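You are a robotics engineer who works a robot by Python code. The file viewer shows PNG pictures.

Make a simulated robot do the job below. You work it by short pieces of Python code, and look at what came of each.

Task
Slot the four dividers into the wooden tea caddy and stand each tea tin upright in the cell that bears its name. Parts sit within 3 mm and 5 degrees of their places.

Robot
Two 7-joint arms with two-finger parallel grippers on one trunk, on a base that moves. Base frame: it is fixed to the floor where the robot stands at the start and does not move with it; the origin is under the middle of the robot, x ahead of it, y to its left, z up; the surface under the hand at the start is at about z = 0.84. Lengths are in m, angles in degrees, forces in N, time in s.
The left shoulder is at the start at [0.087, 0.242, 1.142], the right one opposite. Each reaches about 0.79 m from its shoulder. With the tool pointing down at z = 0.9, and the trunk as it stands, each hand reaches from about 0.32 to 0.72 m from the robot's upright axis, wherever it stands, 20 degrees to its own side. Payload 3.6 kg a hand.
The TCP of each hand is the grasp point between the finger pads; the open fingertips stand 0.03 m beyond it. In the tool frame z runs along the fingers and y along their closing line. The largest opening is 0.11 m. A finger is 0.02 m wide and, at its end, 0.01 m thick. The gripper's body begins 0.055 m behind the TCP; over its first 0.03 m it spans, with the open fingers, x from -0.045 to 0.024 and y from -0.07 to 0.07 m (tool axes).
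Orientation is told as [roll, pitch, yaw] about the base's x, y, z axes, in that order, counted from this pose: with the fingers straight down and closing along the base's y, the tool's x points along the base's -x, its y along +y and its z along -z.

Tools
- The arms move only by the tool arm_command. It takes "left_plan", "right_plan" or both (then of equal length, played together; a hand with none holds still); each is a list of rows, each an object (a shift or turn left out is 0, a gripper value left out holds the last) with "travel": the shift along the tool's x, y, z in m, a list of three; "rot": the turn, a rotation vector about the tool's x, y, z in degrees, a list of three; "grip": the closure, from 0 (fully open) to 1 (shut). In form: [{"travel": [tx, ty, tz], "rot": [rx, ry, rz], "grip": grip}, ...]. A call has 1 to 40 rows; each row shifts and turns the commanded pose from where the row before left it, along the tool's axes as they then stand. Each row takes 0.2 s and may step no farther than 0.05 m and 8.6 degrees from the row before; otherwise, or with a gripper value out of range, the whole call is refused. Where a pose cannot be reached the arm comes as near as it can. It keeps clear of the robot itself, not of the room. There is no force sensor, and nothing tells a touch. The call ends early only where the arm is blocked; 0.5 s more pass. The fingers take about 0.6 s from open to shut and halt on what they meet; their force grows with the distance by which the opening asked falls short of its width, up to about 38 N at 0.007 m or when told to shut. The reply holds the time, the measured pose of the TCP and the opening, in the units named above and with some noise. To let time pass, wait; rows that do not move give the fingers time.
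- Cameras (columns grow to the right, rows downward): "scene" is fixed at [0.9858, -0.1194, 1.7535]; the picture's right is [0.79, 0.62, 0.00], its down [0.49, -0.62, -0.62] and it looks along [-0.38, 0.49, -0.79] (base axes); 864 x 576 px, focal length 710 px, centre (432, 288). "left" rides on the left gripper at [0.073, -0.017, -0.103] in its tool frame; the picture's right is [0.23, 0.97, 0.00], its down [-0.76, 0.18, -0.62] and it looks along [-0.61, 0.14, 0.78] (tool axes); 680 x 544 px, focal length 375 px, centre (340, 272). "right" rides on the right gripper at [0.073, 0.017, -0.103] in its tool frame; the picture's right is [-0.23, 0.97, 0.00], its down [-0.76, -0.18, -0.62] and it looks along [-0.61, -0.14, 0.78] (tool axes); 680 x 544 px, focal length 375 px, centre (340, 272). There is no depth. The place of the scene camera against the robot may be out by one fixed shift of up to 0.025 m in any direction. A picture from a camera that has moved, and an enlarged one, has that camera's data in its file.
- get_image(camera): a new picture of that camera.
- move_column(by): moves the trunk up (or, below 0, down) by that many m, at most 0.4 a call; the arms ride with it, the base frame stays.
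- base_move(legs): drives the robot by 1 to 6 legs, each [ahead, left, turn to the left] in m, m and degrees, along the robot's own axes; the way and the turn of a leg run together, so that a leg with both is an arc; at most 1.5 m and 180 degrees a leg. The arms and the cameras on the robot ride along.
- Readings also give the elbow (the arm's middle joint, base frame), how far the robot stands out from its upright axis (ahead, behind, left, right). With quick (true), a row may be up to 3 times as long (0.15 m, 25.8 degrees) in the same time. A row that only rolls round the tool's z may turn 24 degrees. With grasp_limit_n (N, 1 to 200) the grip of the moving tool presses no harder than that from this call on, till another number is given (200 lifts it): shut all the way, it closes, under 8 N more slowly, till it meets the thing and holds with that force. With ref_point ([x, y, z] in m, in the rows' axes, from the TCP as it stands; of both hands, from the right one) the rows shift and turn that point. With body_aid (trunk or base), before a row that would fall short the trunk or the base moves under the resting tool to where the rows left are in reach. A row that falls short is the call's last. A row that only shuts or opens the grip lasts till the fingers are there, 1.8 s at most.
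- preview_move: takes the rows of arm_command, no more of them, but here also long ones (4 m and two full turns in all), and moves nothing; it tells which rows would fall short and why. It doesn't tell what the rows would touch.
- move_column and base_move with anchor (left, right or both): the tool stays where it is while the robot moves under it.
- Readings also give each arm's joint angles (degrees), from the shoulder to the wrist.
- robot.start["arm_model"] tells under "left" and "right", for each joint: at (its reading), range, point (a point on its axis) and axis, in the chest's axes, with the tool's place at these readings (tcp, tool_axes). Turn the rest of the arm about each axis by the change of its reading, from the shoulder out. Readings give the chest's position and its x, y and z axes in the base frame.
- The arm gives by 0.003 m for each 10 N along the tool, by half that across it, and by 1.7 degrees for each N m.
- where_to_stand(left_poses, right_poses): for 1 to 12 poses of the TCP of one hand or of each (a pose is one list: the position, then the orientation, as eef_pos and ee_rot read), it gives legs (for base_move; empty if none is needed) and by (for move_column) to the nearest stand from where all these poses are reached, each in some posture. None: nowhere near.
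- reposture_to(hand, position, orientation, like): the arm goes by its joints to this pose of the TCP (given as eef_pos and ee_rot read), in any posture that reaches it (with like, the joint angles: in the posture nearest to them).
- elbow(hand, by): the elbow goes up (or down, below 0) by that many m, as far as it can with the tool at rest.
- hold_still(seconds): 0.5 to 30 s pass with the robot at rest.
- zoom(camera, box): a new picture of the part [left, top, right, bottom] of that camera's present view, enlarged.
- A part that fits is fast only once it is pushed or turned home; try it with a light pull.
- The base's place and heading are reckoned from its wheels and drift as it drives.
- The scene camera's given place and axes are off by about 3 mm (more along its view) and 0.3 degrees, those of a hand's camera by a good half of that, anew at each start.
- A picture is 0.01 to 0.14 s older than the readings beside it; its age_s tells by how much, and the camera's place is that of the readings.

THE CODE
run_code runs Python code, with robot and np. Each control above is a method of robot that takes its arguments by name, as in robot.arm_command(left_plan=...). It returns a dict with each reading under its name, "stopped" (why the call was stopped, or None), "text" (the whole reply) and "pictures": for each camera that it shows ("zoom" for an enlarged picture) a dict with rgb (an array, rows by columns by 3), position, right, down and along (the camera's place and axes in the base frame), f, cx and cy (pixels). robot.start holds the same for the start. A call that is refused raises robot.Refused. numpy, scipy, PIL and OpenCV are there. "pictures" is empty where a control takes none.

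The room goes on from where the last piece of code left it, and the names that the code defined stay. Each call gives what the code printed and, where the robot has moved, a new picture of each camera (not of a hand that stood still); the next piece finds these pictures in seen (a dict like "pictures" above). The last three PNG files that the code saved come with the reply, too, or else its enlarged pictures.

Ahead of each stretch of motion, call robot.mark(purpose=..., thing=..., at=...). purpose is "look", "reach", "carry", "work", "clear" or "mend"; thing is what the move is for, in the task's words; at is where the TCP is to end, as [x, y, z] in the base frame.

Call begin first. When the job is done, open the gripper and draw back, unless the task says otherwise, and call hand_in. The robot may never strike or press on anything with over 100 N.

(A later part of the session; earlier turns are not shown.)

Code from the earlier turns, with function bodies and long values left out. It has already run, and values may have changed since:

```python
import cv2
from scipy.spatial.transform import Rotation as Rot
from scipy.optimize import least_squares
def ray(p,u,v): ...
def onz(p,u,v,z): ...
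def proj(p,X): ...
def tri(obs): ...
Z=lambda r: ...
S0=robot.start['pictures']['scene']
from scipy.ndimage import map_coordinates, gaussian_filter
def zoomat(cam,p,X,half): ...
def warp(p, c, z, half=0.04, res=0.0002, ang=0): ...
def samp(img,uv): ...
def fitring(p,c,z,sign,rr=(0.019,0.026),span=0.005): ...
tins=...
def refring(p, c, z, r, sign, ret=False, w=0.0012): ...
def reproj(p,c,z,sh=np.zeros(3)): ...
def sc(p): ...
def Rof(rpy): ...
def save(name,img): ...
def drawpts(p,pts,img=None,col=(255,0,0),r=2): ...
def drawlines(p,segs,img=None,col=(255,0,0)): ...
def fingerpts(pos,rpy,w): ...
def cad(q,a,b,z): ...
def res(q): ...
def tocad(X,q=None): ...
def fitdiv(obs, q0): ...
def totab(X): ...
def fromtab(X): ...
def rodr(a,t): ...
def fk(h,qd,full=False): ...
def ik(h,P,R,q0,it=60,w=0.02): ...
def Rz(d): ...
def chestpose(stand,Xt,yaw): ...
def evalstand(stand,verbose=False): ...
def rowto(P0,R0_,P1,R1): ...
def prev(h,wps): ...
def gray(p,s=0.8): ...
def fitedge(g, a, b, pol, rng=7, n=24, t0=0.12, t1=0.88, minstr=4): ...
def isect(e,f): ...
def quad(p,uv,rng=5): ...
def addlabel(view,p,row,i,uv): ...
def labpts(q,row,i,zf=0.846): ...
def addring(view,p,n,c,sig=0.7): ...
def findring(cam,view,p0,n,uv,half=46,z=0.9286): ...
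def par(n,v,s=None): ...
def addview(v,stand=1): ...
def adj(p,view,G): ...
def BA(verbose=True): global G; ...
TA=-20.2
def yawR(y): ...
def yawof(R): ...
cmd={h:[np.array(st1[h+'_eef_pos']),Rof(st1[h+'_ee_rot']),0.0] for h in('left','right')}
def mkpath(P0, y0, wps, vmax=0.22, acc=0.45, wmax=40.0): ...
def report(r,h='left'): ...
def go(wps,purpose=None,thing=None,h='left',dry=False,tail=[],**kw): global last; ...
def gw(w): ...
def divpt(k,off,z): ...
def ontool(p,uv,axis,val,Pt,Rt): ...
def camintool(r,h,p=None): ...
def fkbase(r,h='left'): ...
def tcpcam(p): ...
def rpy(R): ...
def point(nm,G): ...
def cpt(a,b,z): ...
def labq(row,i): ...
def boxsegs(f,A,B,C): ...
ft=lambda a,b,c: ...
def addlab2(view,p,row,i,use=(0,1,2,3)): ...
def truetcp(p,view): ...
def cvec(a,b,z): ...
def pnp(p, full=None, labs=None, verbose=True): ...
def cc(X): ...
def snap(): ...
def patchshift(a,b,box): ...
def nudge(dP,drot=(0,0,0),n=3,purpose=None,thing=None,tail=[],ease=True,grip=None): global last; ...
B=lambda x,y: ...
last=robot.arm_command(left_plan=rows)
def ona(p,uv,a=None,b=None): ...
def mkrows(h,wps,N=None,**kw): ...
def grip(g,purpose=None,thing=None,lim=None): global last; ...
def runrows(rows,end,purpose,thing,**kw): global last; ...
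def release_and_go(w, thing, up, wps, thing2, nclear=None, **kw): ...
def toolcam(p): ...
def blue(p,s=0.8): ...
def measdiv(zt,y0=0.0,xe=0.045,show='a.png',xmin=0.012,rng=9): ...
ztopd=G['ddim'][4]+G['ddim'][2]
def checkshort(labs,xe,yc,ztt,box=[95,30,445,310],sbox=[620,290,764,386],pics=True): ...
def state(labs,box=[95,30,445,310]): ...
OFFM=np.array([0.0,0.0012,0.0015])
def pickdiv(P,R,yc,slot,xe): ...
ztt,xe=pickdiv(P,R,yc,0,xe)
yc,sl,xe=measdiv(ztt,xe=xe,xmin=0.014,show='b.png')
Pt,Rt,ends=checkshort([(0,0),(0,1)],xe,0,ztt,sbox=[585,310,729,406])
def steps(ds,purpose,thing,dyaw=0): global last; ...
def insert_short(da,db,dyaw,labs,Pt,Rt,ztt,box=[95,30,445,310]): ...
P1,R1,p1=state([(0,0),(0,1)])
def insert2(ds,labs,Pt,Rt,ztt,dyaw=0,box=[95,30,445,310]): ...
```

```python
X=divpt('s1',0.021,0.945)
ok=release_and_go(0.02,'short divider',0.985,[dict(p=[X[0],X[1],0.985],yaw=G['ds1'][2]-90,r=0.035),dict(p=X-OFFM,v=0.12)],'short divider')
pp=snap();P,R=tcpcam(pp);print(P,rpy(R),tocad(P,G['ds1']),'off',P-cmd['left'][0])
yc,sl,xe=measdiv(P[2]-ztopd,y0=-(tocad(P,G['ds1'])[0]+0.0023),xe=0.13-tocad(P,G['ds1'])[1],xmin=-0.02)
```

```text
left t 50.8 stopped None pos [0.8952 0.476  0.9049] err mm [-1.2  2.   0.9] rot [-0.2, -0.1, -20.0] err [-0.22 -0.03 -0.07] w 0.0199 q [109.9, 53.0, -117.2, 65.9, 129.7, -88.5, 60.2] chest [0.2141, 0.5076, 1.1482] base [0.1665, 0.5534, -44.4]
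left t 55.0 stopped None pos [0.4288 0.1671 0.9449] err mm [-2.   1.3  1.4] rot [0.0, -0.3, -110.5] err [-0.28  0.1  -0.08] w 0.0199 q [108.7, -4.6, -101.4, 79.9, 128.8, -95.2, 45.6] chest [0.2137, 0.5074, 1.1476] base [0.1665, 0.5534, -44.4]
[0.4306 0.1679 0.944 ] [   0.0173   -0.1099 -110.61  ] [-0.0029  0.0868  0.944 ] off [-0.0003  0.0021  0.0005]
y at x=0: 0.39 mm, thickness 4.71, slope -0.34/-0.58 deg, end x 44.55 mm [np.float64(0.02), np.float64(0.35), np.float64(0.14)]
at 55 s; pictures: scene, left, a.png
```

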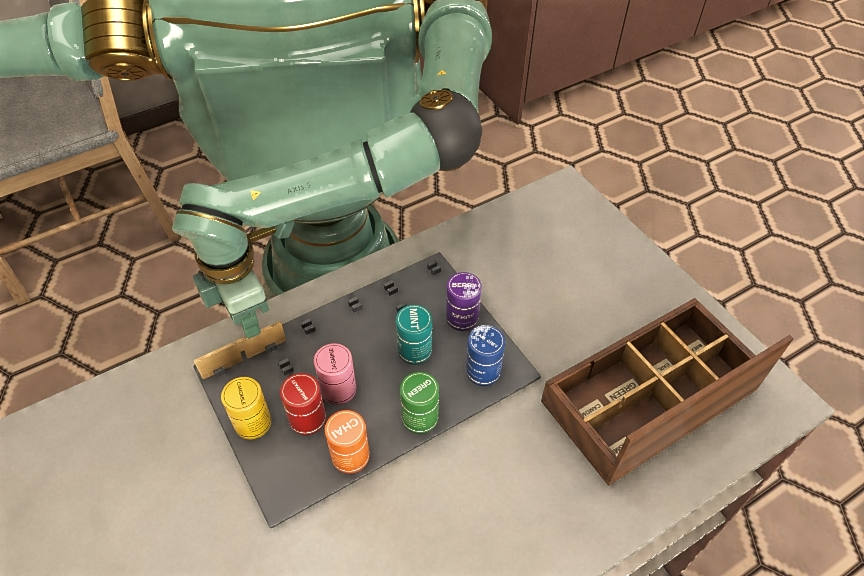

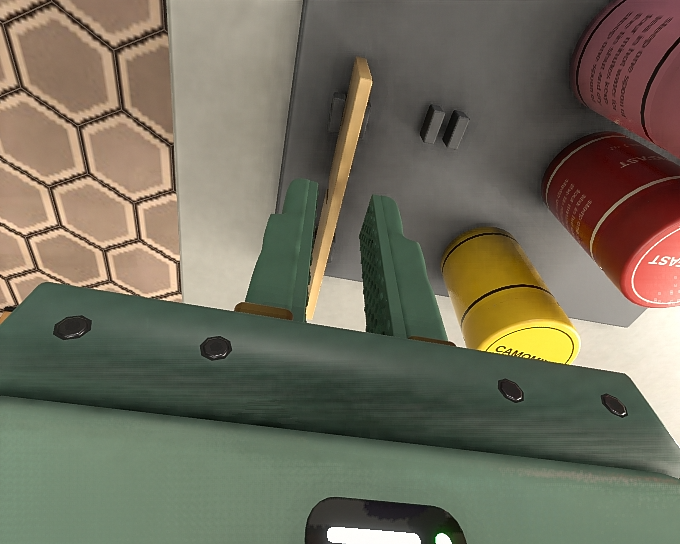

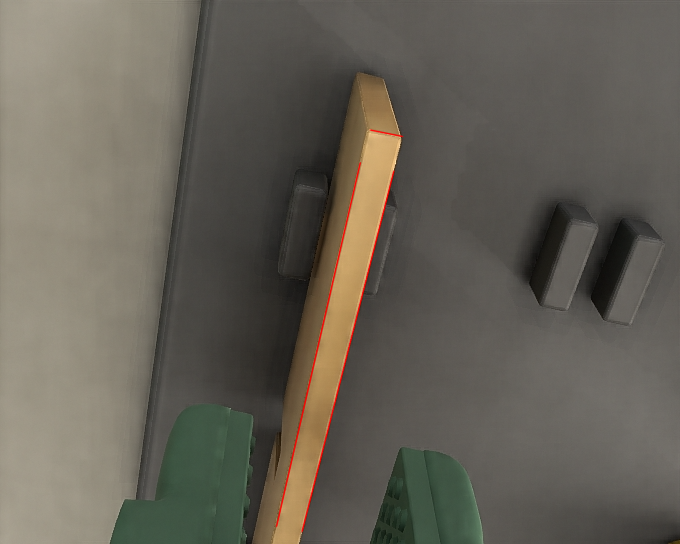

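```python
ztt,xe=pickdiv(P,R,yc,-1,xe)
yc,sl,xe=measdiv(ztt,xe=xe,xmin=0.014,show='b.png')
Pt,Rt,ends=checkshort([(0,0)],xe,0,ztt,sbox=[545,330,689,426])
```

```text
left t 56.8 stopped None pos [0.4299 0.1675 0.9051] err mm [-1.3  1.9  2.6] rot [0.0, -0.2, -110.5] err [-0.19  0.07 -0.08] w 0.0038 q [104.0, -5.1, -103.4, 78.8, 123.5, -92.2, 44.4] chest [0.2136, 0.5075, 1.1476] base [0.1665, 0.5534, -44.4]
grasp tcp [0.4318 0.1675 0.9039]
y at x=0: 0.06 mm, thickness 4.59, slope -0.04/-0.03 deg, end x 44.59 mm [np.float64(0.08), np.float64(0.22), np.float64(0.09)]
left t 61.2 stopped None pos [0.8736 0.4129 0.9574] err mm [-0.2  0.6  2. ] rot [-0.2, 0.2, -20.5] err [-0.12  0.26 -0.32] w 0.0038 q [115.7, 45.3, -118.1, 64.9, 135.9, -94.8, 67.9] chest [0.2138, 0.5076, 1.1479] base [0.1665, 0.5534, -44.4]
y at x=0: -0.00 mm, thickness 4.82, slope -0.08/-0.20 deg, end x 44.62 mm [np.float64(0.17), np.float64(0.27), np.float64(0.1)]
pnp 4 pts; corr [-0.0003 -0.0001  0.0002  0.0008 -0.019  -0.0068] rms 0.22174910993570326
tcp [-0.0217 -0.0648  0.9566] [ -0.298    0.1782 -20.5358] raw [-0.0219 -0.0645  0.9568]
ends [array([-0.0665, -0.0648,  0.8994]), array([ 0.0636, -0.0657,  0.899 ])]
at 61 s; pictures: scene, left, b.png, c.png, a.png
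```

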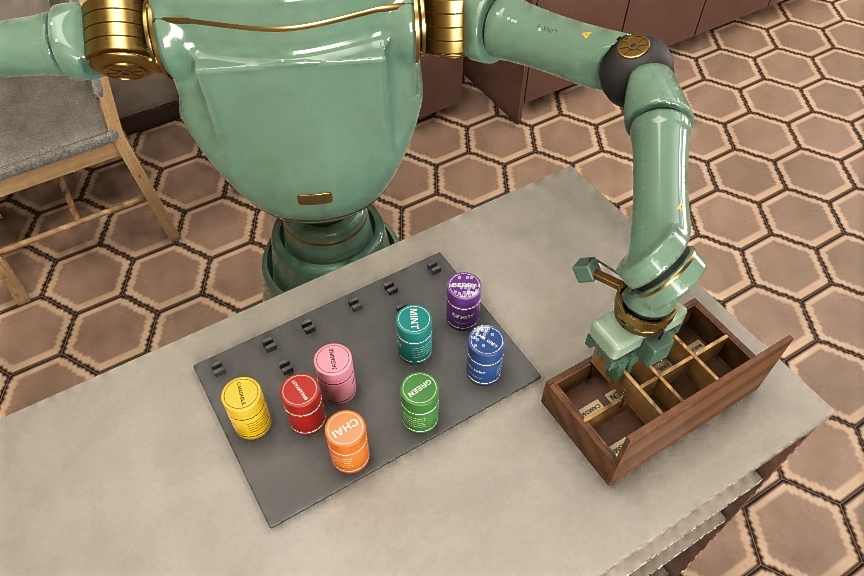

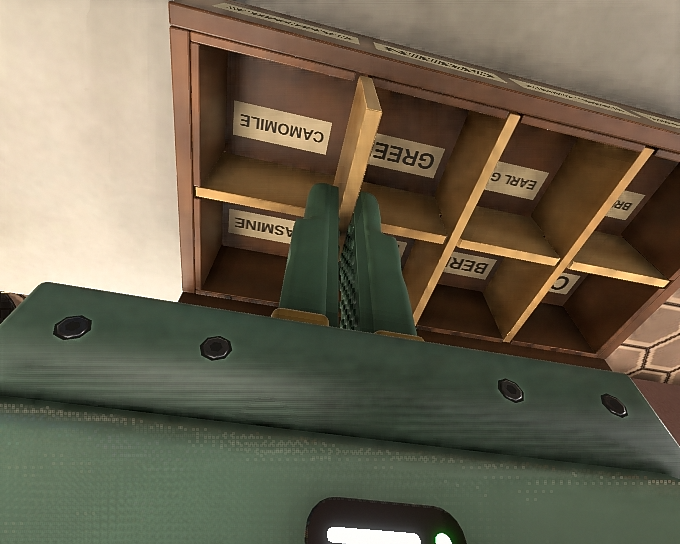

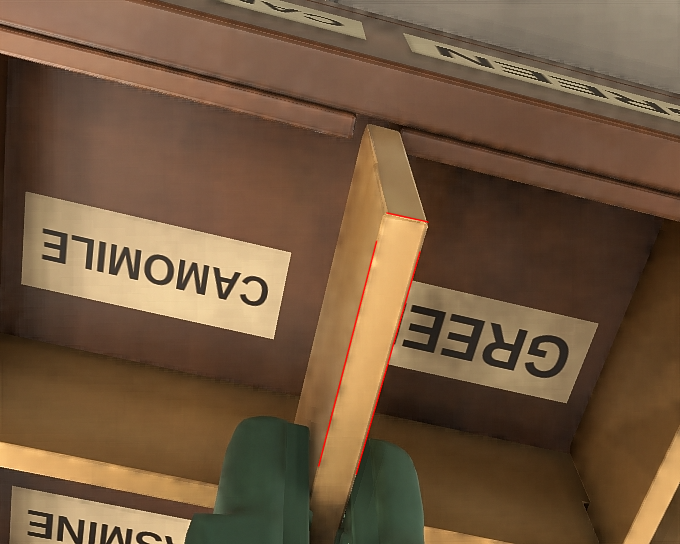

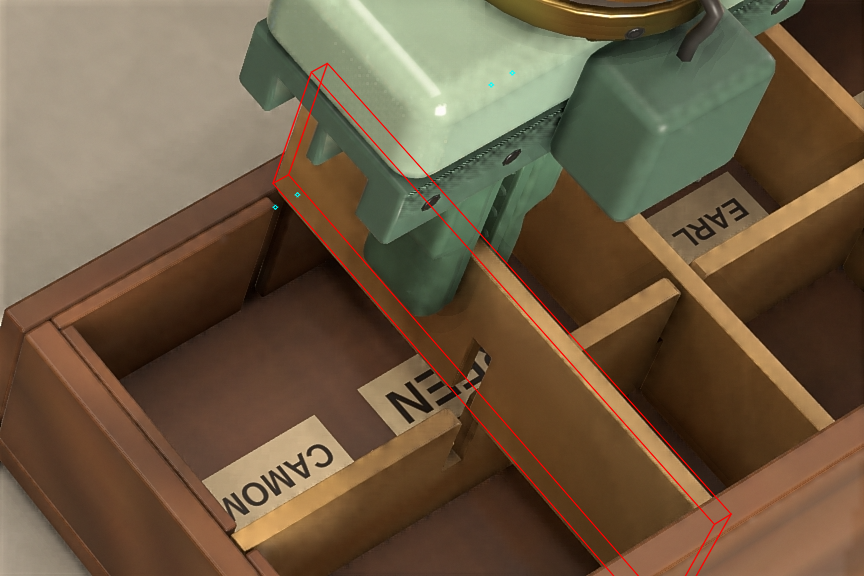

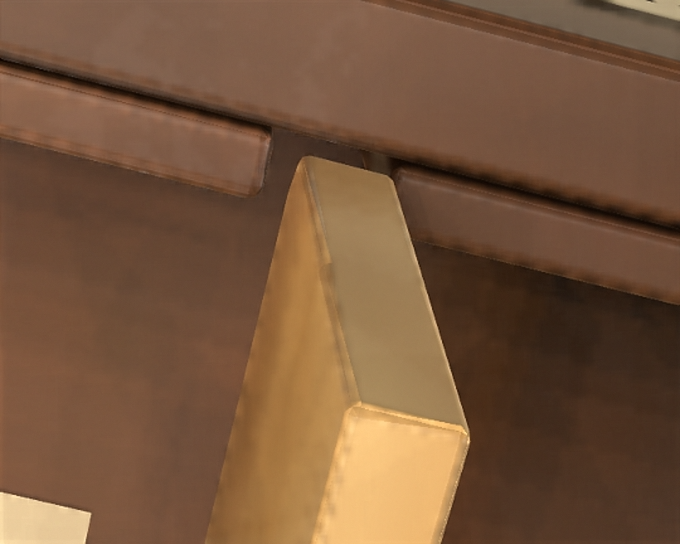

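```python
steps([(0.0008,-0.0001,-0.001),(0.0013,-0.0001,-0.0025)],'carry','short divider',0.3)
P1,R1,p1=state([(0,0)]);en=np.array([cc(P1+R1@np.array([x,0,ztt+0.0458])) for x in(xe,xe-0.1301)]);print(cc(P1),rpy(R1),en)
save('a.png',Z(robot.zoom(camera='left',box=[320,55,410,127]))['rgb'])
eb=en[:,1]+G['cdim'][7];ea=en[:,0].mean()
if np.abs(eb).max()<0.0006 and abs(ea)<0.0009:
    insert2([(-ea*0.5,-eb.mean()*0.5,-0.002),(-ea*0.5,-eb.mean()*0.5,-0.006)],[(0,0)],P1,R1,ztt)
save('b.png',Z(robot.zoom(camera='scene',box=[545,330,689,426]))['rgb'])
```

```text
left t 62.0 stopped None pos [0.8748 0.4134 0.9552] err mm [-0.2  1.7  2.3] rot [-0.2, 0.1, -20.1] err [-0.15  0.16 -0.22] w 0.0038 q [115.2, 44.9, -118.1, 64.0, 136.0, -94.6, 67.9] chest [0.2134, 0.5078, 1.148] base [0.1665, 0.5534, -44.4]
[-0.0201 -0.0652  0.9545] [ -0.3096   0.1963 -20.1372] [[-0.065  -0.0655  0.8973]
 [ 0.0651 -0.0655  0.8969]]
left t 62.9 stopped None pos [0.875  0.4127 0.9483] err mm [0.  0.8 1.4] rot [-0.2, 0.2, -20.0] err [-0.12  0.26 -0.12] w 0.0038 q [114.5, 45.0, -118.0, 64.1, 135.3, -93.7, 67.6] chest [0.2137, 0.5076, 1.1479] base [0.1666, 0.5534, -44.4]
[-0.0203 -0.0646  0.9477] dz -0.00680187434646895 drot [-0.006  -0.0196  0.0954] ((0.021093941225274193, 0.8505277298113718), 0.8496802058043303)
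left t 64.5 stopped None pos [0.8743 0.4129 0.9074] err mm [-0.7  1.   2.1] rot [-0.1, -0.1, -20.0] err [-0.13 -0.06 -0.12] w 0.0038 q [109.5, 44.6, -117.3, 63.5, 131.5, -88.3, 65.7] chest [0.2135, 0.5078, 1.148] base [0.1665, 0.5534, -44.4]
[-0.0201 -0.0658  0.9063] target z 0.9066218327410089 [ -0.2084  -0.0256 -20.0516] ((0.24655909696508793, 0.9776580801822163), 0.7010598359284578)
at 65 s; pictures: scene, left, a.png, b.png
```

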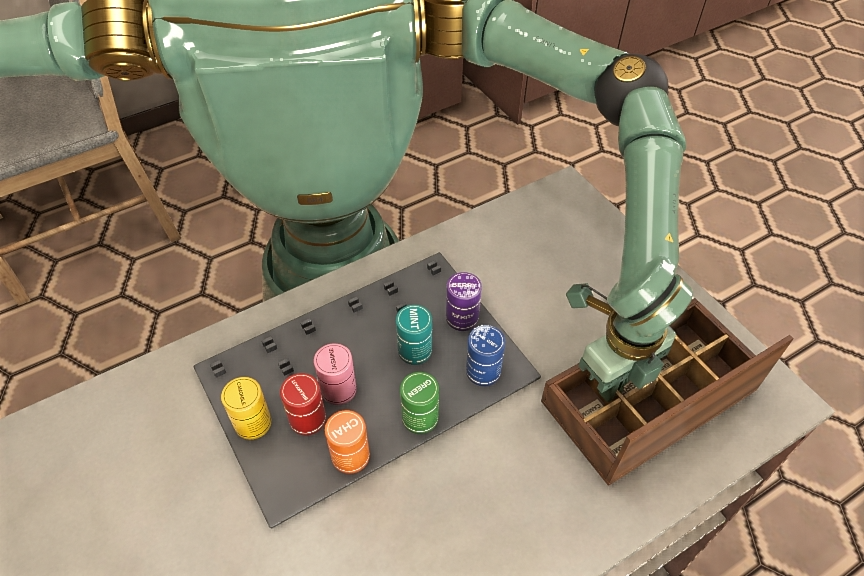

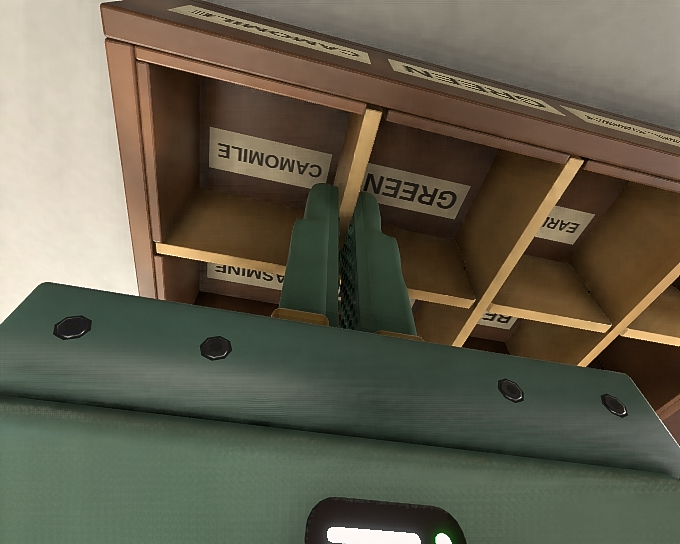

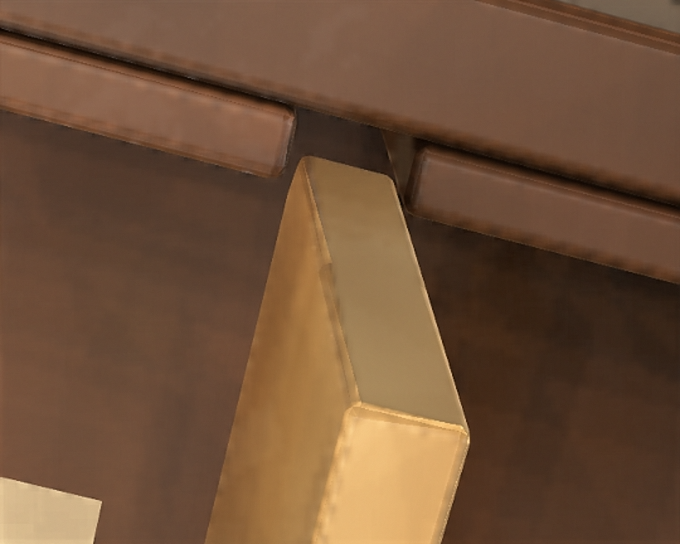

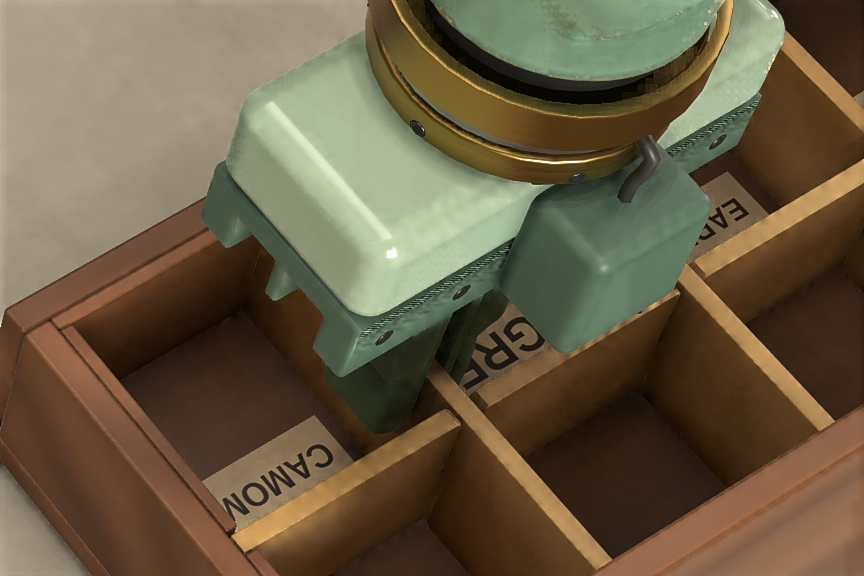

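```python
RR=0.0214
def sceneadj(p): return adj(sc(p),'S',G)
def ringS_at(n,X,z,span=0.003,half=48):
    s0=sceneadj(S0);p=sceneadj(zoomat('scene',s0,np.r_[X[:2],z],half))
    q_,s_=fitring(p,np.r_[X[:2],z],z,tins[n][2],rr=(0.021,0.022),span=span)
    c,r_,e,k=refring(p,q_,z,q_[2],tins[n][2]);return c,r_,e,k,p
zt_=G['ztin'][0];TN={}
for n in tins:
    X=G['t'+n] if n!='jasmine' else onz(sceneadj(S0),334,359,zt_)
    c,r_,e,k,p=ringS_at(n,X,zt_);TN[n]=c;print(n,c,round(r_,5),round(e,3),k,'moved',(c[:2]-G['t'+n])*1000,'tab',totab(c)[:2])
# diameter from silhouette of the last tin (green)
g=gray(p);c=TN['green'];v=c-p['position'];v[2]=0;v/=np.linalg.norm(v);s=np.array([-v[1],v[0],0])
ga=p['rgb'].astype(float);g=gaussian_filter(ga[...,1]-ga[...,2],0.8)
for z0,z1 in((0.922,0.910),(0.895,0.86)):
  for sg in(1,-1):
    a=np.r_[c[:2],z0]+sg*0.0255*s;b=np.r_[c[:2],z1]+sg*0.0255*s
    e=fitedge(g,proj(p,a),proj(p,b),0,rng=10);o_,d_=ray(p,*(0.5*(e[0]+e[1])));nn=np.cross(d_,[0,0,1]);nn/=np.linalg.norm(nn);print(z0,abs((c-o_)@nn))
```

```text
berry [0.6296 0.405  0.9283] 0.02146 0.033 120 moved [0.0614 0.0367] tab [0.451  0.5975]
mint [0.6107 0.3133 0.9283] 0.02147 0.009 120 moved [ 0.0828 -0.0216] tab [0.4649 0.5049]
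jasmine [0.5677 0.1946 0.9283] 0.02147 0.011 120 moved [  0.4859 -48.9599] tab [0.4656 0.3787]
breakfast [0.5665 0.1337 0.9283] 0.02147 0.011 120 moved [ 0.2219 -0.083 ] tab [0.4855 0.3211]
earl [0.7109 0.3475 0.9283] 0.02147 0.022 119 moved [0.084  0.0195] tab [0.5472 0.5715]
camomile [0.5117 0.0825 0.9283] 0.02147 0.01 120 moved [ 0.2778 -0.1022] tab [0.4518 0.2542]
chai [0.6498 0.1301 0.9283] 0.02147 0.012 120 moved [ 0.1847 -0.0408] tab [0.5649 0.3464]
green [0.6864 0.2321 0.9283] 0.02147 0.009 120 moved [ 0.1336 -0.0848] tab [0.564  0.4548]
0.922 0.024870480201657066
0.922 0.025388842228232393
0.895 0.025306207391070302
0.895 0.02521112768495093
at 65 s; pictures: 224_zoom.png, 225_zoom.png, 226_zoom.png
```

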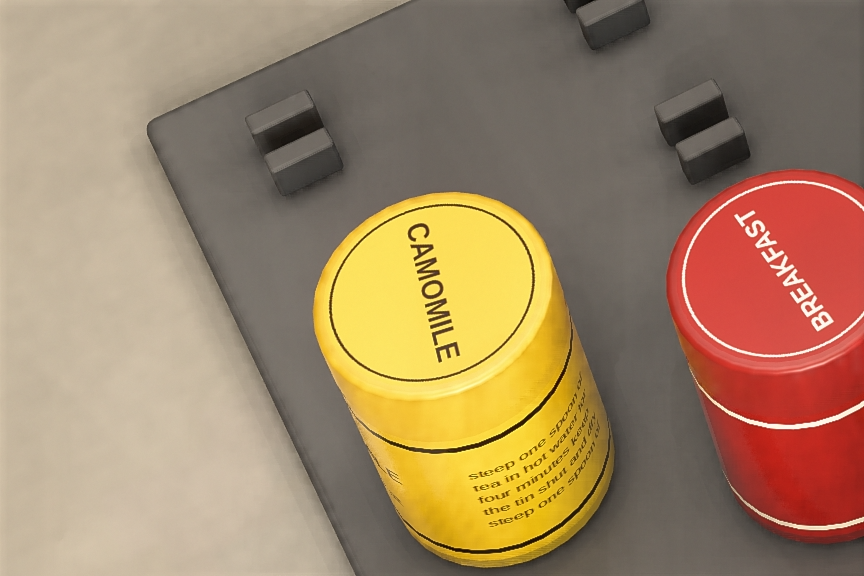

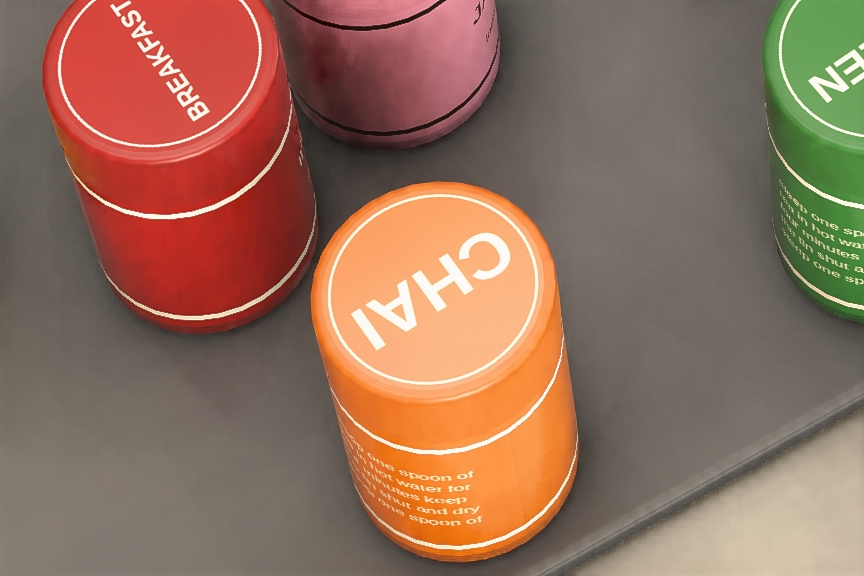

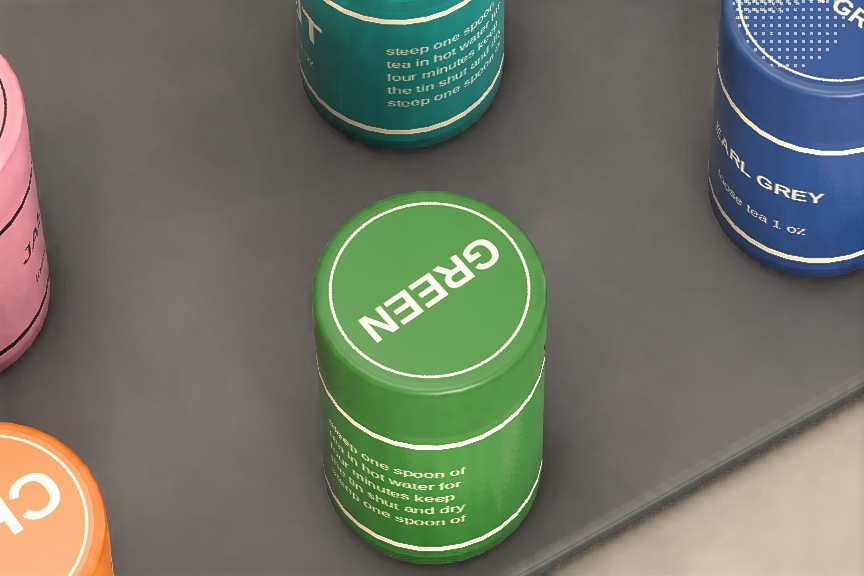

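```python
RT=0.0253
def fingerclear(c,yaw,w,others,th=0.011):
    R=Rz(yaw)[:2,:2];m=1
    for o_ in others:
        d=R.T@(np.array(o_[:2])-c[:2])
        dx=max(abs(d[0])-0.01,0);dy=max(abs(d[1])-(w/2+th),w/2-abs(d[1]),0)
        m=min(m,np.hypot(dx,dy)-RT)
    return m
CELL={'camomile':(-1,0),'green':(-1,1),'earl':(-1,2),'breakfast':(-1,3),'jasmine':(1,0),'mint':(1,1),'berry':(1,2),'chai':(1,3)}
def cellab(n):
    s,i=CELL[n];return s*0.0326,[-0.0977,-0.0326,0.0326,0.0977][i]
order=['chai','berry','mint','jasmine','breakfast','earl','green','camomile']
for i,n in enumerate(order):
    oth=[TN[m] for m in order[i+1:]]
    print(n,{y:round(fingerclear(TN[n],y+TA,0.07,oth)*1000) for y in range(-90,1,10)})
for th in(25,28,30,32,35):
    print(th,'wall',round((0.0665-0.0326-((0.028+0.0145)*np.sin(np.radians(th))+0.01*np.cos(np.radians(th))))*1000,1),'nb',round(fingerclear(np.zeros(2),th,0.056,[(0,0.0652)])*1000,1))
targets=[]
for n in order:
    T_=totab(TN[n]);c_=totab(cpt(*cellab(n),0))
    targets+=[((T_[0],T_[1],0.934),-50),((c_[0],c_[1],1.03),-30),((c_[0],c_[1],0.937),-30)]
print(evalstand((-0.045,0.605,-46),True))
```

```text
chai {-90: 11, -80: 11, -70: 12, -60: 11, -50: 13, -40: 17, -30: 23, -20: 31, -10: 36, 0: 37}
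berry {-90: 27, -80: 29, -70: 34, -60: 40, -50: 45, -40: 37, -30: 30, -20: 25, -10: 22, 0: 21}
mint {-90: 41, -80: 37, -70: 34, -60: 34, -50: 35, -40: 33, -30: 34, -20: 38, -10: 43, 0: 50}
jasmine {-90: 25, -80: 31, -70: 36, -60: 30, -50: 23, -40: 17, -30: 11, -20: 3, -10: -4, 0: -10}
breakfast {-90: 32, -80: 25, -70: 17, -60: 10, -50: 5, -40: 3, -30: 4, -20: 3, -10: 3, 0: 6}
earl {-90: 83, -80: 87, -70: 81, -60: 74, -50: 66, -40: 59, -30: 53, -20: 49, -10: 46, 0: 46}
green {-90: 177, -80: 170, -70: 165, -60: 161, -50: 158, -40: 158, -30: 159, -20: 158, -10: 158, 0: 160}
camomile {-90: 1000, -80: 1000, -70: 1000, -60: 1000, -50: 1000, -40: 1000, -30: 1000, -20: 1000, -10: 1000, 0: 1000}
25 wall 6.9 nb 1.4
28 wall 5.1 nb 2.4
30 wall 4.0 nb 3.3
32 wall 2.9 nb 4.2
35 wall 1.3 nb 5.7
(np.float64(0.5648999981017592), np.float64(0.34643688028336966), 0.934) -50 [  98.   36.  -89.   70.  123. -108.   65.] 0.0 0.524 elbow [0.49 0.63 1.13]
(np.float64(0.7333141491661618), np.float64(0.8525343837695001), 1.03) -30 [ 105.   84.  -76.   51.  127. -132.   30.] 0.0 0.567 elbow [0.45 0.88 1.15]
(np.float64(0.7333141491661618), np.float64(0.8525343837695001), 0.937) -30 [  84.   86.  -74.   53.  124. -107.   17.] 0.0 0.562 elbow [0.45 0.89 1.14]
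(np.float64(0.45104799096214715), np.float64(0.597498077270695), 0.934) -50 [  79.   85.  -71.  135.  121. -108.   80.] 0.0 0.286 elbow [0.45 0.89 1.13]
(np.float64(0.7333906339315339), np.float64(0.7874344286997714), 1.03) -30 [  97.   80.  -67.   57.  128. -134.   41.] 0.0 0.555 elbow [0.46 0.86 1.15]
(np.float64(0.7333906339315339), np.float64(0.7874344286997714), 0.937) -30 [  79.   82.  -67.   60.  122. -110.   29.] 0.0 0.55 elbow [0.46 0.87 1.13]
(np.float64(0.46492020715346916), np.float64(0.5049256428899612), 0.934) -50 [  90.   66.  -81.  121.  122. -112.   87.] 0.0 0.345 elbow [0.49 0.79 1.12]
(np.float64(0.7334672361850246), np.float64(0.7222344736990605), 1.03) -30 [ 104.   75.  -77.   60.  130. -131.   48.] 0.0 0.55 elbow [0.48 0.84 1.15]
(np.float64(0.7334672361850246), np.float64(0.7222344736990605), 0.937) -30 [  86.   76.  -72.   62.  121. -111.   37.] 0.0 0.544 elbow [0.47 0.85 1.12]
(np.float64(0.4655733772326952), np.float64(0.37866832960389263), 0.934) -50 [  97.   43.  -88.   99.  122. -110.   88.] 0.0 0.433 elbow [0.5  0.67 1.13]
(np.float64(0.7335437209503968), np.float64(0.6571345186293319), 1.03) -30 [ 106.   68.  -82.   58.  131. -128.   52.] 0.0 0.552 elbow [0.49 0.8  1.16]
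(np.float64(0.7335437209503968), np.float64(0.6571345186293319), 0.937) -30 [  89.   69.  -74.   61.  121. -112.   44.] 0.0 0.547 elbow [0.49 0.81 1.12]
(np.float64(0.48551755007147646), np.float64(0.3211069727334749), 0.934) -50 [  96.   32.  -85.   82.  122. -111.   82.] 0.0 0.49 elbow [0.49 0.61 1.12]
(np.float64(0.6681141941654507), np.float64(0.852457781516009), 1.03) -30 [  86.   99.  -64.   77.  135. -128.   40.] 0.0 0.505 elbow [0.4  0.94 1.16]
(np.float64(0.6681141941654507), np.float64(0.852457781516009), 0.937) -30 [  80.  101.  -77.   79.  126. -100.   26.] 0.0 0.499 elbow [0.4  0.95 1.16]
(np.float64(0.5471617695997192), np.float64(0.5715492118803229), 0.934) -50 [  83.   77.  -73.  112.  122. -111.   66.] 0.0 0.385 elbow [0.47 0.85 1.12]
(np.float64(0.6681906789308227), np.float64(0.7873578264462806), 1.03) -30 [  80.   94.  -56.   82.  136. -129.   51.] 0.0 0.491 elbow [0.42 0.92 1.16]
(np.float64(0.6681906789308227), np.float64(0.7873578264462806), 0.937) -30 [  71.   96.  -66.   84.  125. -102.   36.] 0.0 0.485 elbow [0.42 0.93 1.15]
(np.float64(0.5640425876138873), np.float64(0.45482048125572794), 0.934) -50 [  90.   56.  -78.   93.  122. -114.   71.] 0.0 0.455 elbow [0.5  0.74 1.11]
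(np.float64(0.6682672811843136), np.float64(0.7221578714455694), 1.03) -30 [  99.   86.  -73.   84.  137. -132.   62.] 0.0 0.485 elbow [0.45 0.89 1.15]
(np.float64(0.6682672811843136), np.float64(0.7221578714455694), 0.937) -30 [  83.   88.  -74.   86.  123. -107.   47.] 0.0 0.479 elbow [0.44 0.9  1.14]
(np.float64(0.4517749462472978), np.float64(0.2541562927515234), 0.934) -50 [  94.   19.  -82.   69.  120. -114.   83.] 0.0 0.528 elbow [0.45 0.54 1.11]
(np.float64(0.6683437659496857), np.float64(0.657057916375841), 1.03) -30 [ 107.   78.  -83.   83.  136. -129.   67.] 0.0 0.488 elbow [0.47 0.86 1.16]
(np.float64(0.6683437659496857), np.float64(0.657057916375841), 0.937) -30 [  89.   80.  -79.   85.  123. -109.   56.] 0.0 0.482 elbow [0.46 0.86 1.13]
(np.float64(0.0), np.float64(9.4), np.float64(0.286), np.float64(0.567))
at 65 s; pictures: none, as the robot has not moved
```

```python
bx,by,bh=last['robot x, y, heading']
nb=fromtab([-0.045,0.605,0]);nh=-46+TA;print(nb,nh)
HOV=0.99
rel=Rz(-nh)@(np.r_[TN['chai'][:2],HOV]-nb)
Xpre=Rz(bh)@rel+[bx,by,0]-OFFM;ypre=G['cad'][2]-31-nh+bh;print(Xpre,ypre)
ok=release_and_go(0.02,'short divider',0.965,[dict(p=Xpre,yaw=ypre,g=gw(0.07))],'CHAI tin')
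if ok:
    d=(Rz(-bh)@(nb-[bx,by,0]))[:2];th=np.radians(nh-bh)
    V=np.array([[np.sin(th),-(1-np.cos(th))],[1-np.cos(th),np.sin(th)]])/th;tw=np.linalg.solve(V,d);print(tw,np.degrees(th))
    pre=last
    robot.mark(purpose='reach',thing='CHAI tin',at=[float(TN['chai'][0]),float(TN['chai'][1]),HOV])
    last=robot.base_move(legs=[[float(tw[0]),float(tw[1]),float(np.degrees(th))]]);print(last['text'])
    b0=pre['robot x, y, heading'];b1=last['robot x, y, heading']
    for h in cmd:
        Rr=Rz(b1[2]-b0[2]);cmd[h][0]=Rr@(cmd[h][0]-[b0[0],b0[1],0])+[b1[0],b1[1],0];cmd[h][1]=Rr@cmd[h][1]
    report(last)
```

```text
[0.1667 0.5833 0.    ] -66.2
[0.7834 0.3108 0.9885] -29.332684250982503
left t 65.1 stopped None pos [0.8734 0.4134 0.9069] err mm [-1.6  1.5  1.6] rot [-0.1, -0.1, -20.0] err [-0.13 -0.06 -0.12] w 0.0196 q [109.6, 44.8, -117.3, 63.8, 131.3, -88.2, 65.8] chest [0.2137, 0.5076, 1.1479] base [0.1665, 0.5534, -44.4]
left t 67.1 stopped None pos [0.783  0.3108 0.9903] err mm [-0.4  0.   1.8] rot [0.0, -0.1, -29.6] err [-0.05 -0.09 -0.27] w 0.0698 q [118.0, 33.0, -115.5, 70.5, 138.5, -96.6, 77.0] chest [0.2139, 0.5083, 1.15] base [0.1665, 0.5534, -44.4]
[-0.0247  0.0173] -21.800000000000004
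time: 68.9
left_eef_pos: [0.6472, 0.1304, 0.9903]
left_ee_rot: [0.0, -0.1, -51.5]
left_gripper_width: 0.0698
left_joint angles: [118.1, 33.1, -115.5, 70.6, 138.4, -96.6, 77.0]
left_elbow: [0.6645, 0.417, 1.2201]
right_eef_pos: [-0.1136, 0.1013, 1.0805]
right_ee_rot: [-0.3, 0.0, -135.2]
right_gripper_width: 0.11
right_joint angles: [156.2, 94.7, -117.4, 121.3, -145.9, 157.1, -148.8]
right_elbow: [-0.3017, 0.2745, 1.1384]
trunk travel left (down, up): [-0.263, 0.5]
robot x, y, heading: [0.1673, 0.5871, -66.7]
stands out: [0.666, 0.307, 0.466, 0.62]
chest position: [0.193, 0.5247, 1.1503]
chest axes: [[0.391, -0.902, -0.1829], [0.9176, 0.3976, 0.0004], [0.0724, -0.168, 0.9831]]
left t 68.9 stopped None pos [0.6472 0.1304 0.9903] err mm [1.2 1.9 1.8] rot [0.0, -0.1, -51.5] err [-0.08 -0.06  0.13] w 0.0698 q [118.1, 33.1, -115.5, 70.6, 138.4, -96.6, 77.0] chest [0.193, 0.5247, 1.1503] base [0.1673, 0.5871, -66.7]
at 69 s; pictures: scene, right, left
```

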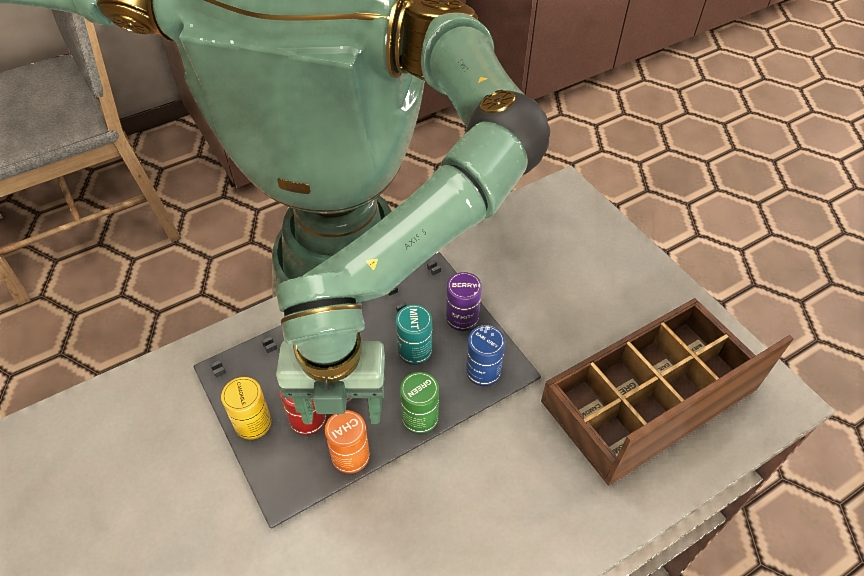

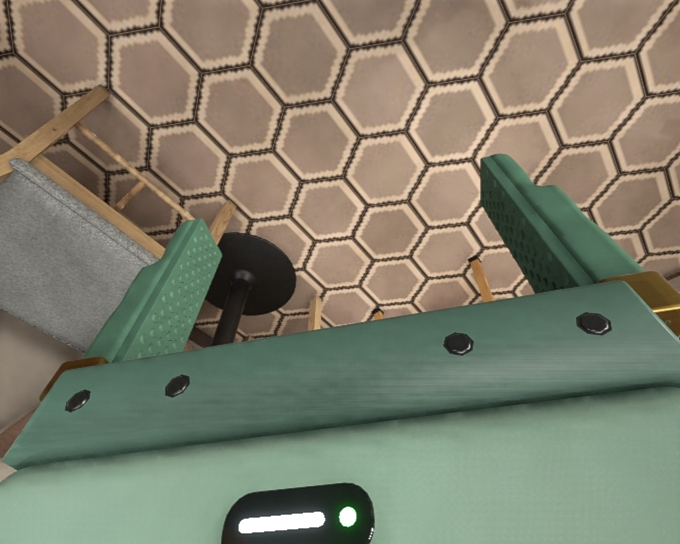

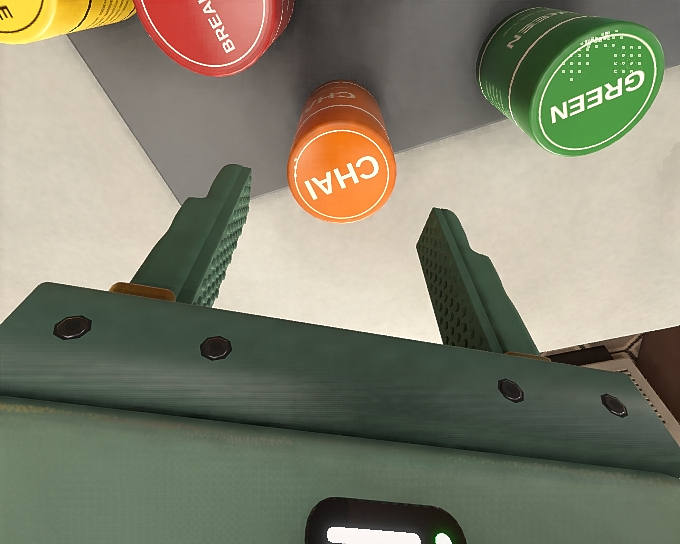

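```python
def ringH(n,X,z,half=62,span=0.005):
    p0=adj(snap(),'Lf',G);p=adj(zoomat('left',p0,np.r_[X[:2],z],half),'Lf',G)
    q_,s_=fitring(p,np.r_[X[:2],z],z,tins[n][2],rr=(0.021,0.022),span=span)
    c,r_,e,k=refring(p,q_,z,q_[2],tins[n][2]);return c,r_,e,k,p
for n in('chai','green'):
    c,r_,e,k,p=ringH(n,TN[n],zt_,half=70);print(n,c,round(r_,5),round(e,3),k,'diff mm',(c-TN[n])*1000)
    if n=='chai':cch=c
    else:cgr=c
P,R=tcpcam(seen['left']);print(P,rpy(R),'off',P-cmd['left'][0])
```

```text
chai [0.6501 0.1304 0.9283] 0.02146 0.011 120 diff mm [0.3333 0.3425 0.    ]
green [0.6871 0.2323 0.9283] 0.02149 0.016 120 diff mm [0.6652 0.2072 0.    ]
[0.6496 0.1295 0.9891] [  0.1043  -0.0829 -51.6319] off [0.0036 0.001  0.0006]
at 69 s; pictures: 233_zoom.png, 235_zoom.png
```

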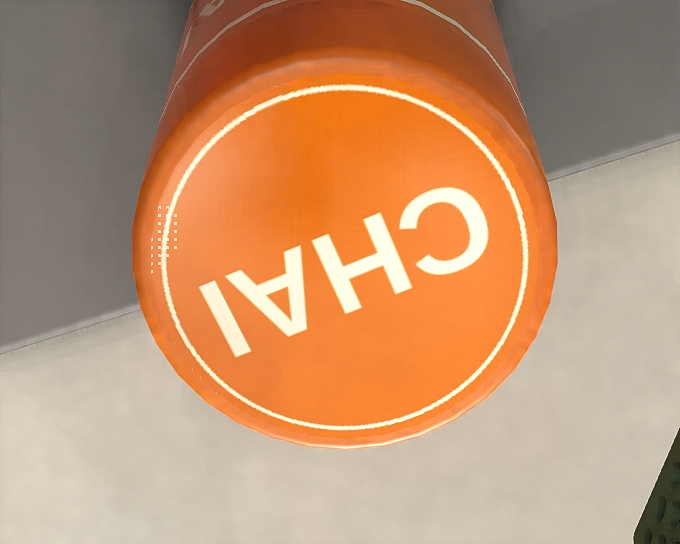

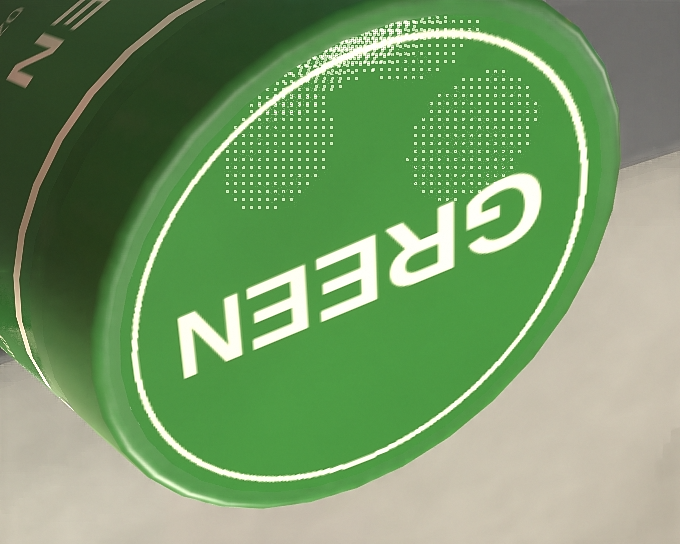

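```python
NAME={'camomile':'CAMOMILE','green':'GREEN','earl':'EARL GREY','breakfast':'BREAKFAST','jasmine':'JASMINE','mint':'MINT','berry':'BERRY','chai':'CHAI'}
HT=0.0822;CARRY=1.033
def ringtool(n,z0=0.0057,c0=(0,0)):
    p=Z(robot.zoom(camera='left',box=[240,125,460,301]));q=toolcam(p)
    q_,s_=fitring(q,c0,z0,tins[n][2],rr=(0.021,0.022),span=0.003)
    c,r_,e,k=refring(q,q_,z0,q_[2],tins[n][2])
    o_=q['position'];c=o_+(c-o_)*0.02147/r_
    print('in hand',c*1000,'fit',round(e,3),k);return c
def picktin(n,c,P,pyaw,offc):
    th=NAME[n]+' tin';tgt=cmd['left'][0]+(np.r_[c[:2],zt_+0.0057]-P)
    Q=cmd['left'][0]
    go([dict(p=np.r_[tgt[:2],Q[2]-0.02],r=0.01),dict(p=tgt,v=0.09)],'reach',th,tail=[dict(grip=1.0)],grasp_limit_n=20)
    if not 0.045<last['left_gripper_width']<0.053:print('bad grip');return
    ct=ringtool(n)
    Q=cmd['left'][0];Rp=yawR(pyaw);X=cpt(*cellab(n),0.8953+0.008+HT)-Rp@ct-offc
    go([dict(p=Q+[0,0,0.02],v=0.1,r=0.005),dict(p=[Q[0],Q[1],CARRY],r=0.012,yaw=yawof(cmd['left'][1])),dict(p=np.r_[X[:2],CARRY]+cvec(-0.004,0,0),yaw=pyaw,r=0.015),dict(p=X,v=0.1)],'carry',th)
    return ct
OFFT=np.array([0.003,0.001,0.001])
ct=picktin('chai',cch,P,G['cad'][2]-31,OFFT)
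ct=ringtool('chai',ct[2],ct[:2])
P,R=tcpcam(snap());print('tin centre',cc(P+R@ct),'bottom',cc(P+R@(ct+[0,0,HT])),'want',cellab('chai'),rpy(R),'off',P-cmd['left'][0])
```

```text
left t 71.3 stopped None pos [0.6475 0.1306 0.9338] err mm [1.  1.2 0.5] rot [0.0, 0.0, -51.5] err [0.   0.   0.13] w 0.0496 q [111.9, 33.4, -115.2, 71.0, 132.1, -90.2, 75.2] chest [0.1933, 0.5246, 1.1503] base [0.1673, 0.587, -66.6]
in hand [ 0.8514 -0.0128  5.4583] fit 0.01 120
left t 75.6 stopped None pos [0.9809 0.5483 0.992 ] err mm [0.8 3.1 2. ] rot [0.1, 0.0, -51.0] err [ 0.06 -0.08  0.13] w 0.0496 q [124.7, 86.6, -109.5, 54.3, 127.1, -116.3, 21.7] chest [0.1934, 0.5254, 1.1514] base [0.1673, 0.587, -66.6]
in hand [ 0.7953 -0.0106  5.447 ] fit 0.01 120
tin centre [0.0321 0.0986 0.9849] bottom [0.0323 0.0987 0.9027] want (0.0326, 0.0977) [  0.1266  -0.0827 -51.0265] off [0.0028 0.002  0.0004]
at 76 s; pictures: scene, left, 238_zoom.png, 241_zoom.png
```

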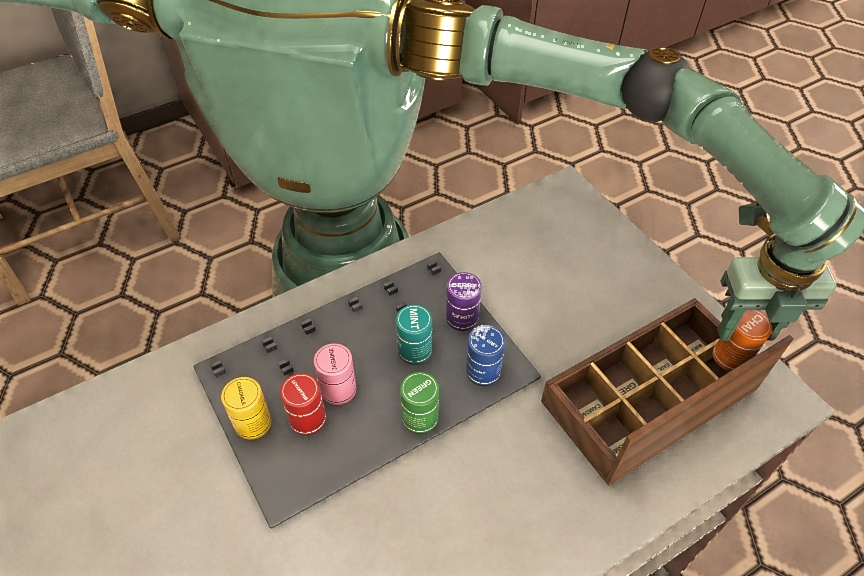

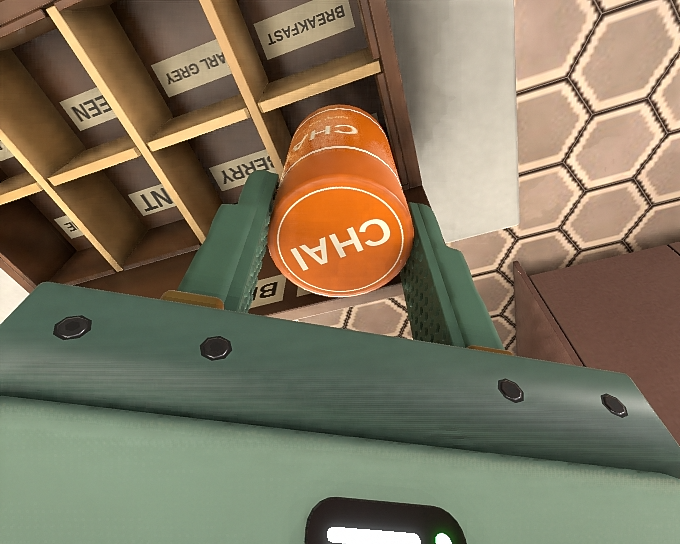

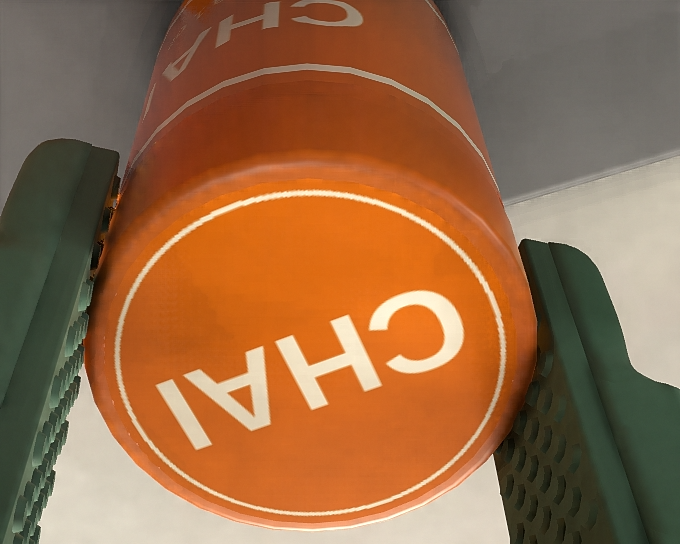

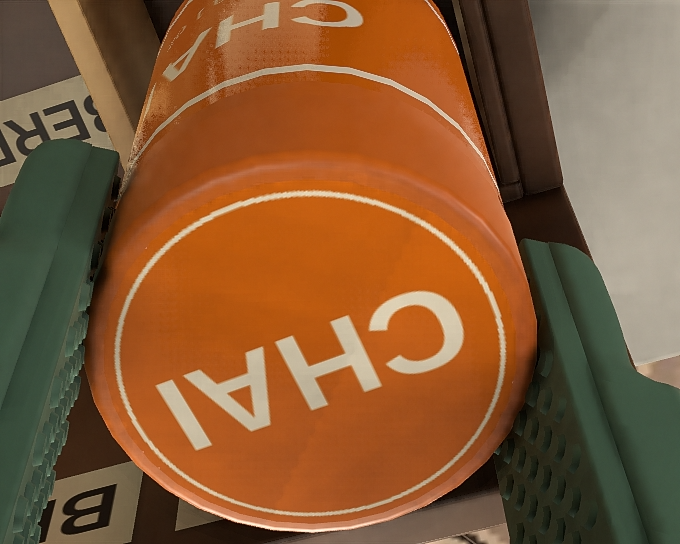

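```python
def pnp2(verbose=True):
    # label edges, point-to-line, robust to hidden parts
    p=Z(robot.zoom(camera='left',box=[40,0,480,352]));pa=adj(p,'Lf',G)
    a=p['rgb'].astype(float);g=gaussian_filter(a[...,2],0.8);H_,W_=g.shape
    d=np.zeros(6)
    for rng in(6,2.5):
        gg=dict(G);gg['vLx']=d;pa=adj(p,'Lx',gg);C=[];s=np.arange(-rng,rng+.01,.25)
        for row in(0,1):
            for i in range(4):
                Xs=labq(row,i);uv=proj(pa,Xs);ar=np.sign(np.cross(np.r_[uv[1]-uv[0],0],np.r_[uv[2]-uv[1],0])[2])
                for k in range(4):
                    A,B_=Xs[k],Xs[(k+1)%4];e=uv[(k+1)%4]-uv[k];nn=np.array([-e[1],e[0]])/np.linalg.norm(e)*ar
                    for t_ in np.linspace(.1,.9,12 if k%2==0 else 6):
                        X=A+(B_-A)*t_;u=proj(pa,X)
                        if not(8<u[0]<W_-8 and 8<u[1]<H_-8):continue
                        # hidden by dividers or walls?
                        o_=pa['position'];Y=cc(X+(o_-X)*(0.8953-X[2])/(o_[2]-X[2]));ca,cb=(row*2-1)*0.0326,[-0.0977,-0.0326,0.0326,0.0977][i]
                        if abs(Y[0]-ca)>0.028 or abs(Y[1]-cb)>0.028:continue
                        v=samp(g,u+np.outer(s,nn));gr=np.gradient(v)*4;m=gr.max()
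                        if m<8:continue
                        w=np.clip(gr-.5*m,0,None)*(np.abs(s-s[gr.argmax()])<2.5);C.append((X,u+nn*(w*s).sum()/w.sum(),nn))
        if len(C)<12:
            print('pnp2: few edges',len(C));G['vLx']=np.zeros(6);return truetcp(p,'Lx')
        Xs=np.array([c[0] for c in C]);Us=np.array([c[1] for c in C]);Ns=np.array([c[2] for c in C])
        def f(d):
            gg=dict(G);gg['vLx']=d;return np.r_[((proj(adj(p,'Lx',gg),Xs)-Us)*Ns).sum(1)/0.6,d/np.array([.0008]*3+[.08]*3)]
        o=least_squares(f,d,x_scale=[.001]*3+[.1]*3,loss='cauchy');d=o.x
    G['vLx']=d
    if verbose:print('pnp2',len(C),'inl',(np.abs(o.fun[:-6])<1).sum(),'corr',d)
    return truetcp(p,'Lx')
P,R=pnp2();print('tin centre',cc(P+R@ct),'bottom',cc(P+R@(ct+[0,0,HT])),'want',cellab('chai'),rpy(R),'off',P-cmd['left'][0])
pa=adj(seen['left'],'Lx',G)
segs=[(cpt(a,-0.128,0.8953),cpt(a,0.128,0.8953)) for a in(-0.0629,-0.0023,0.0023,0.0629)]+[(cpt(-0.0629,b,0.8953),cpt(0.0629,b,0.8953)) for b in(-0.0023,0.0023,0.0629,0.0675,0.128)]
save('a.png',cv2.resize(drawlines(pa,segs,col=(0,255,255))[:330,:480],None,fx=2,fy=2,interpolation=cv2.INTER_CUBIC))
```

```text
pnp2 134 inl 125 corr [ 0.0012 -0.     -0.001   0.0752  0.0342 -0.0276]
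tin centre [0.0317 0.1    0.9856] bottom [0.0318 0.1001 0.9034] want (0.0326, 0.0977) [  0.1188  -0.0074 -50.9833] off [0.0029 0.0035 0.0011]
at 76 s; pictures: a.png
```

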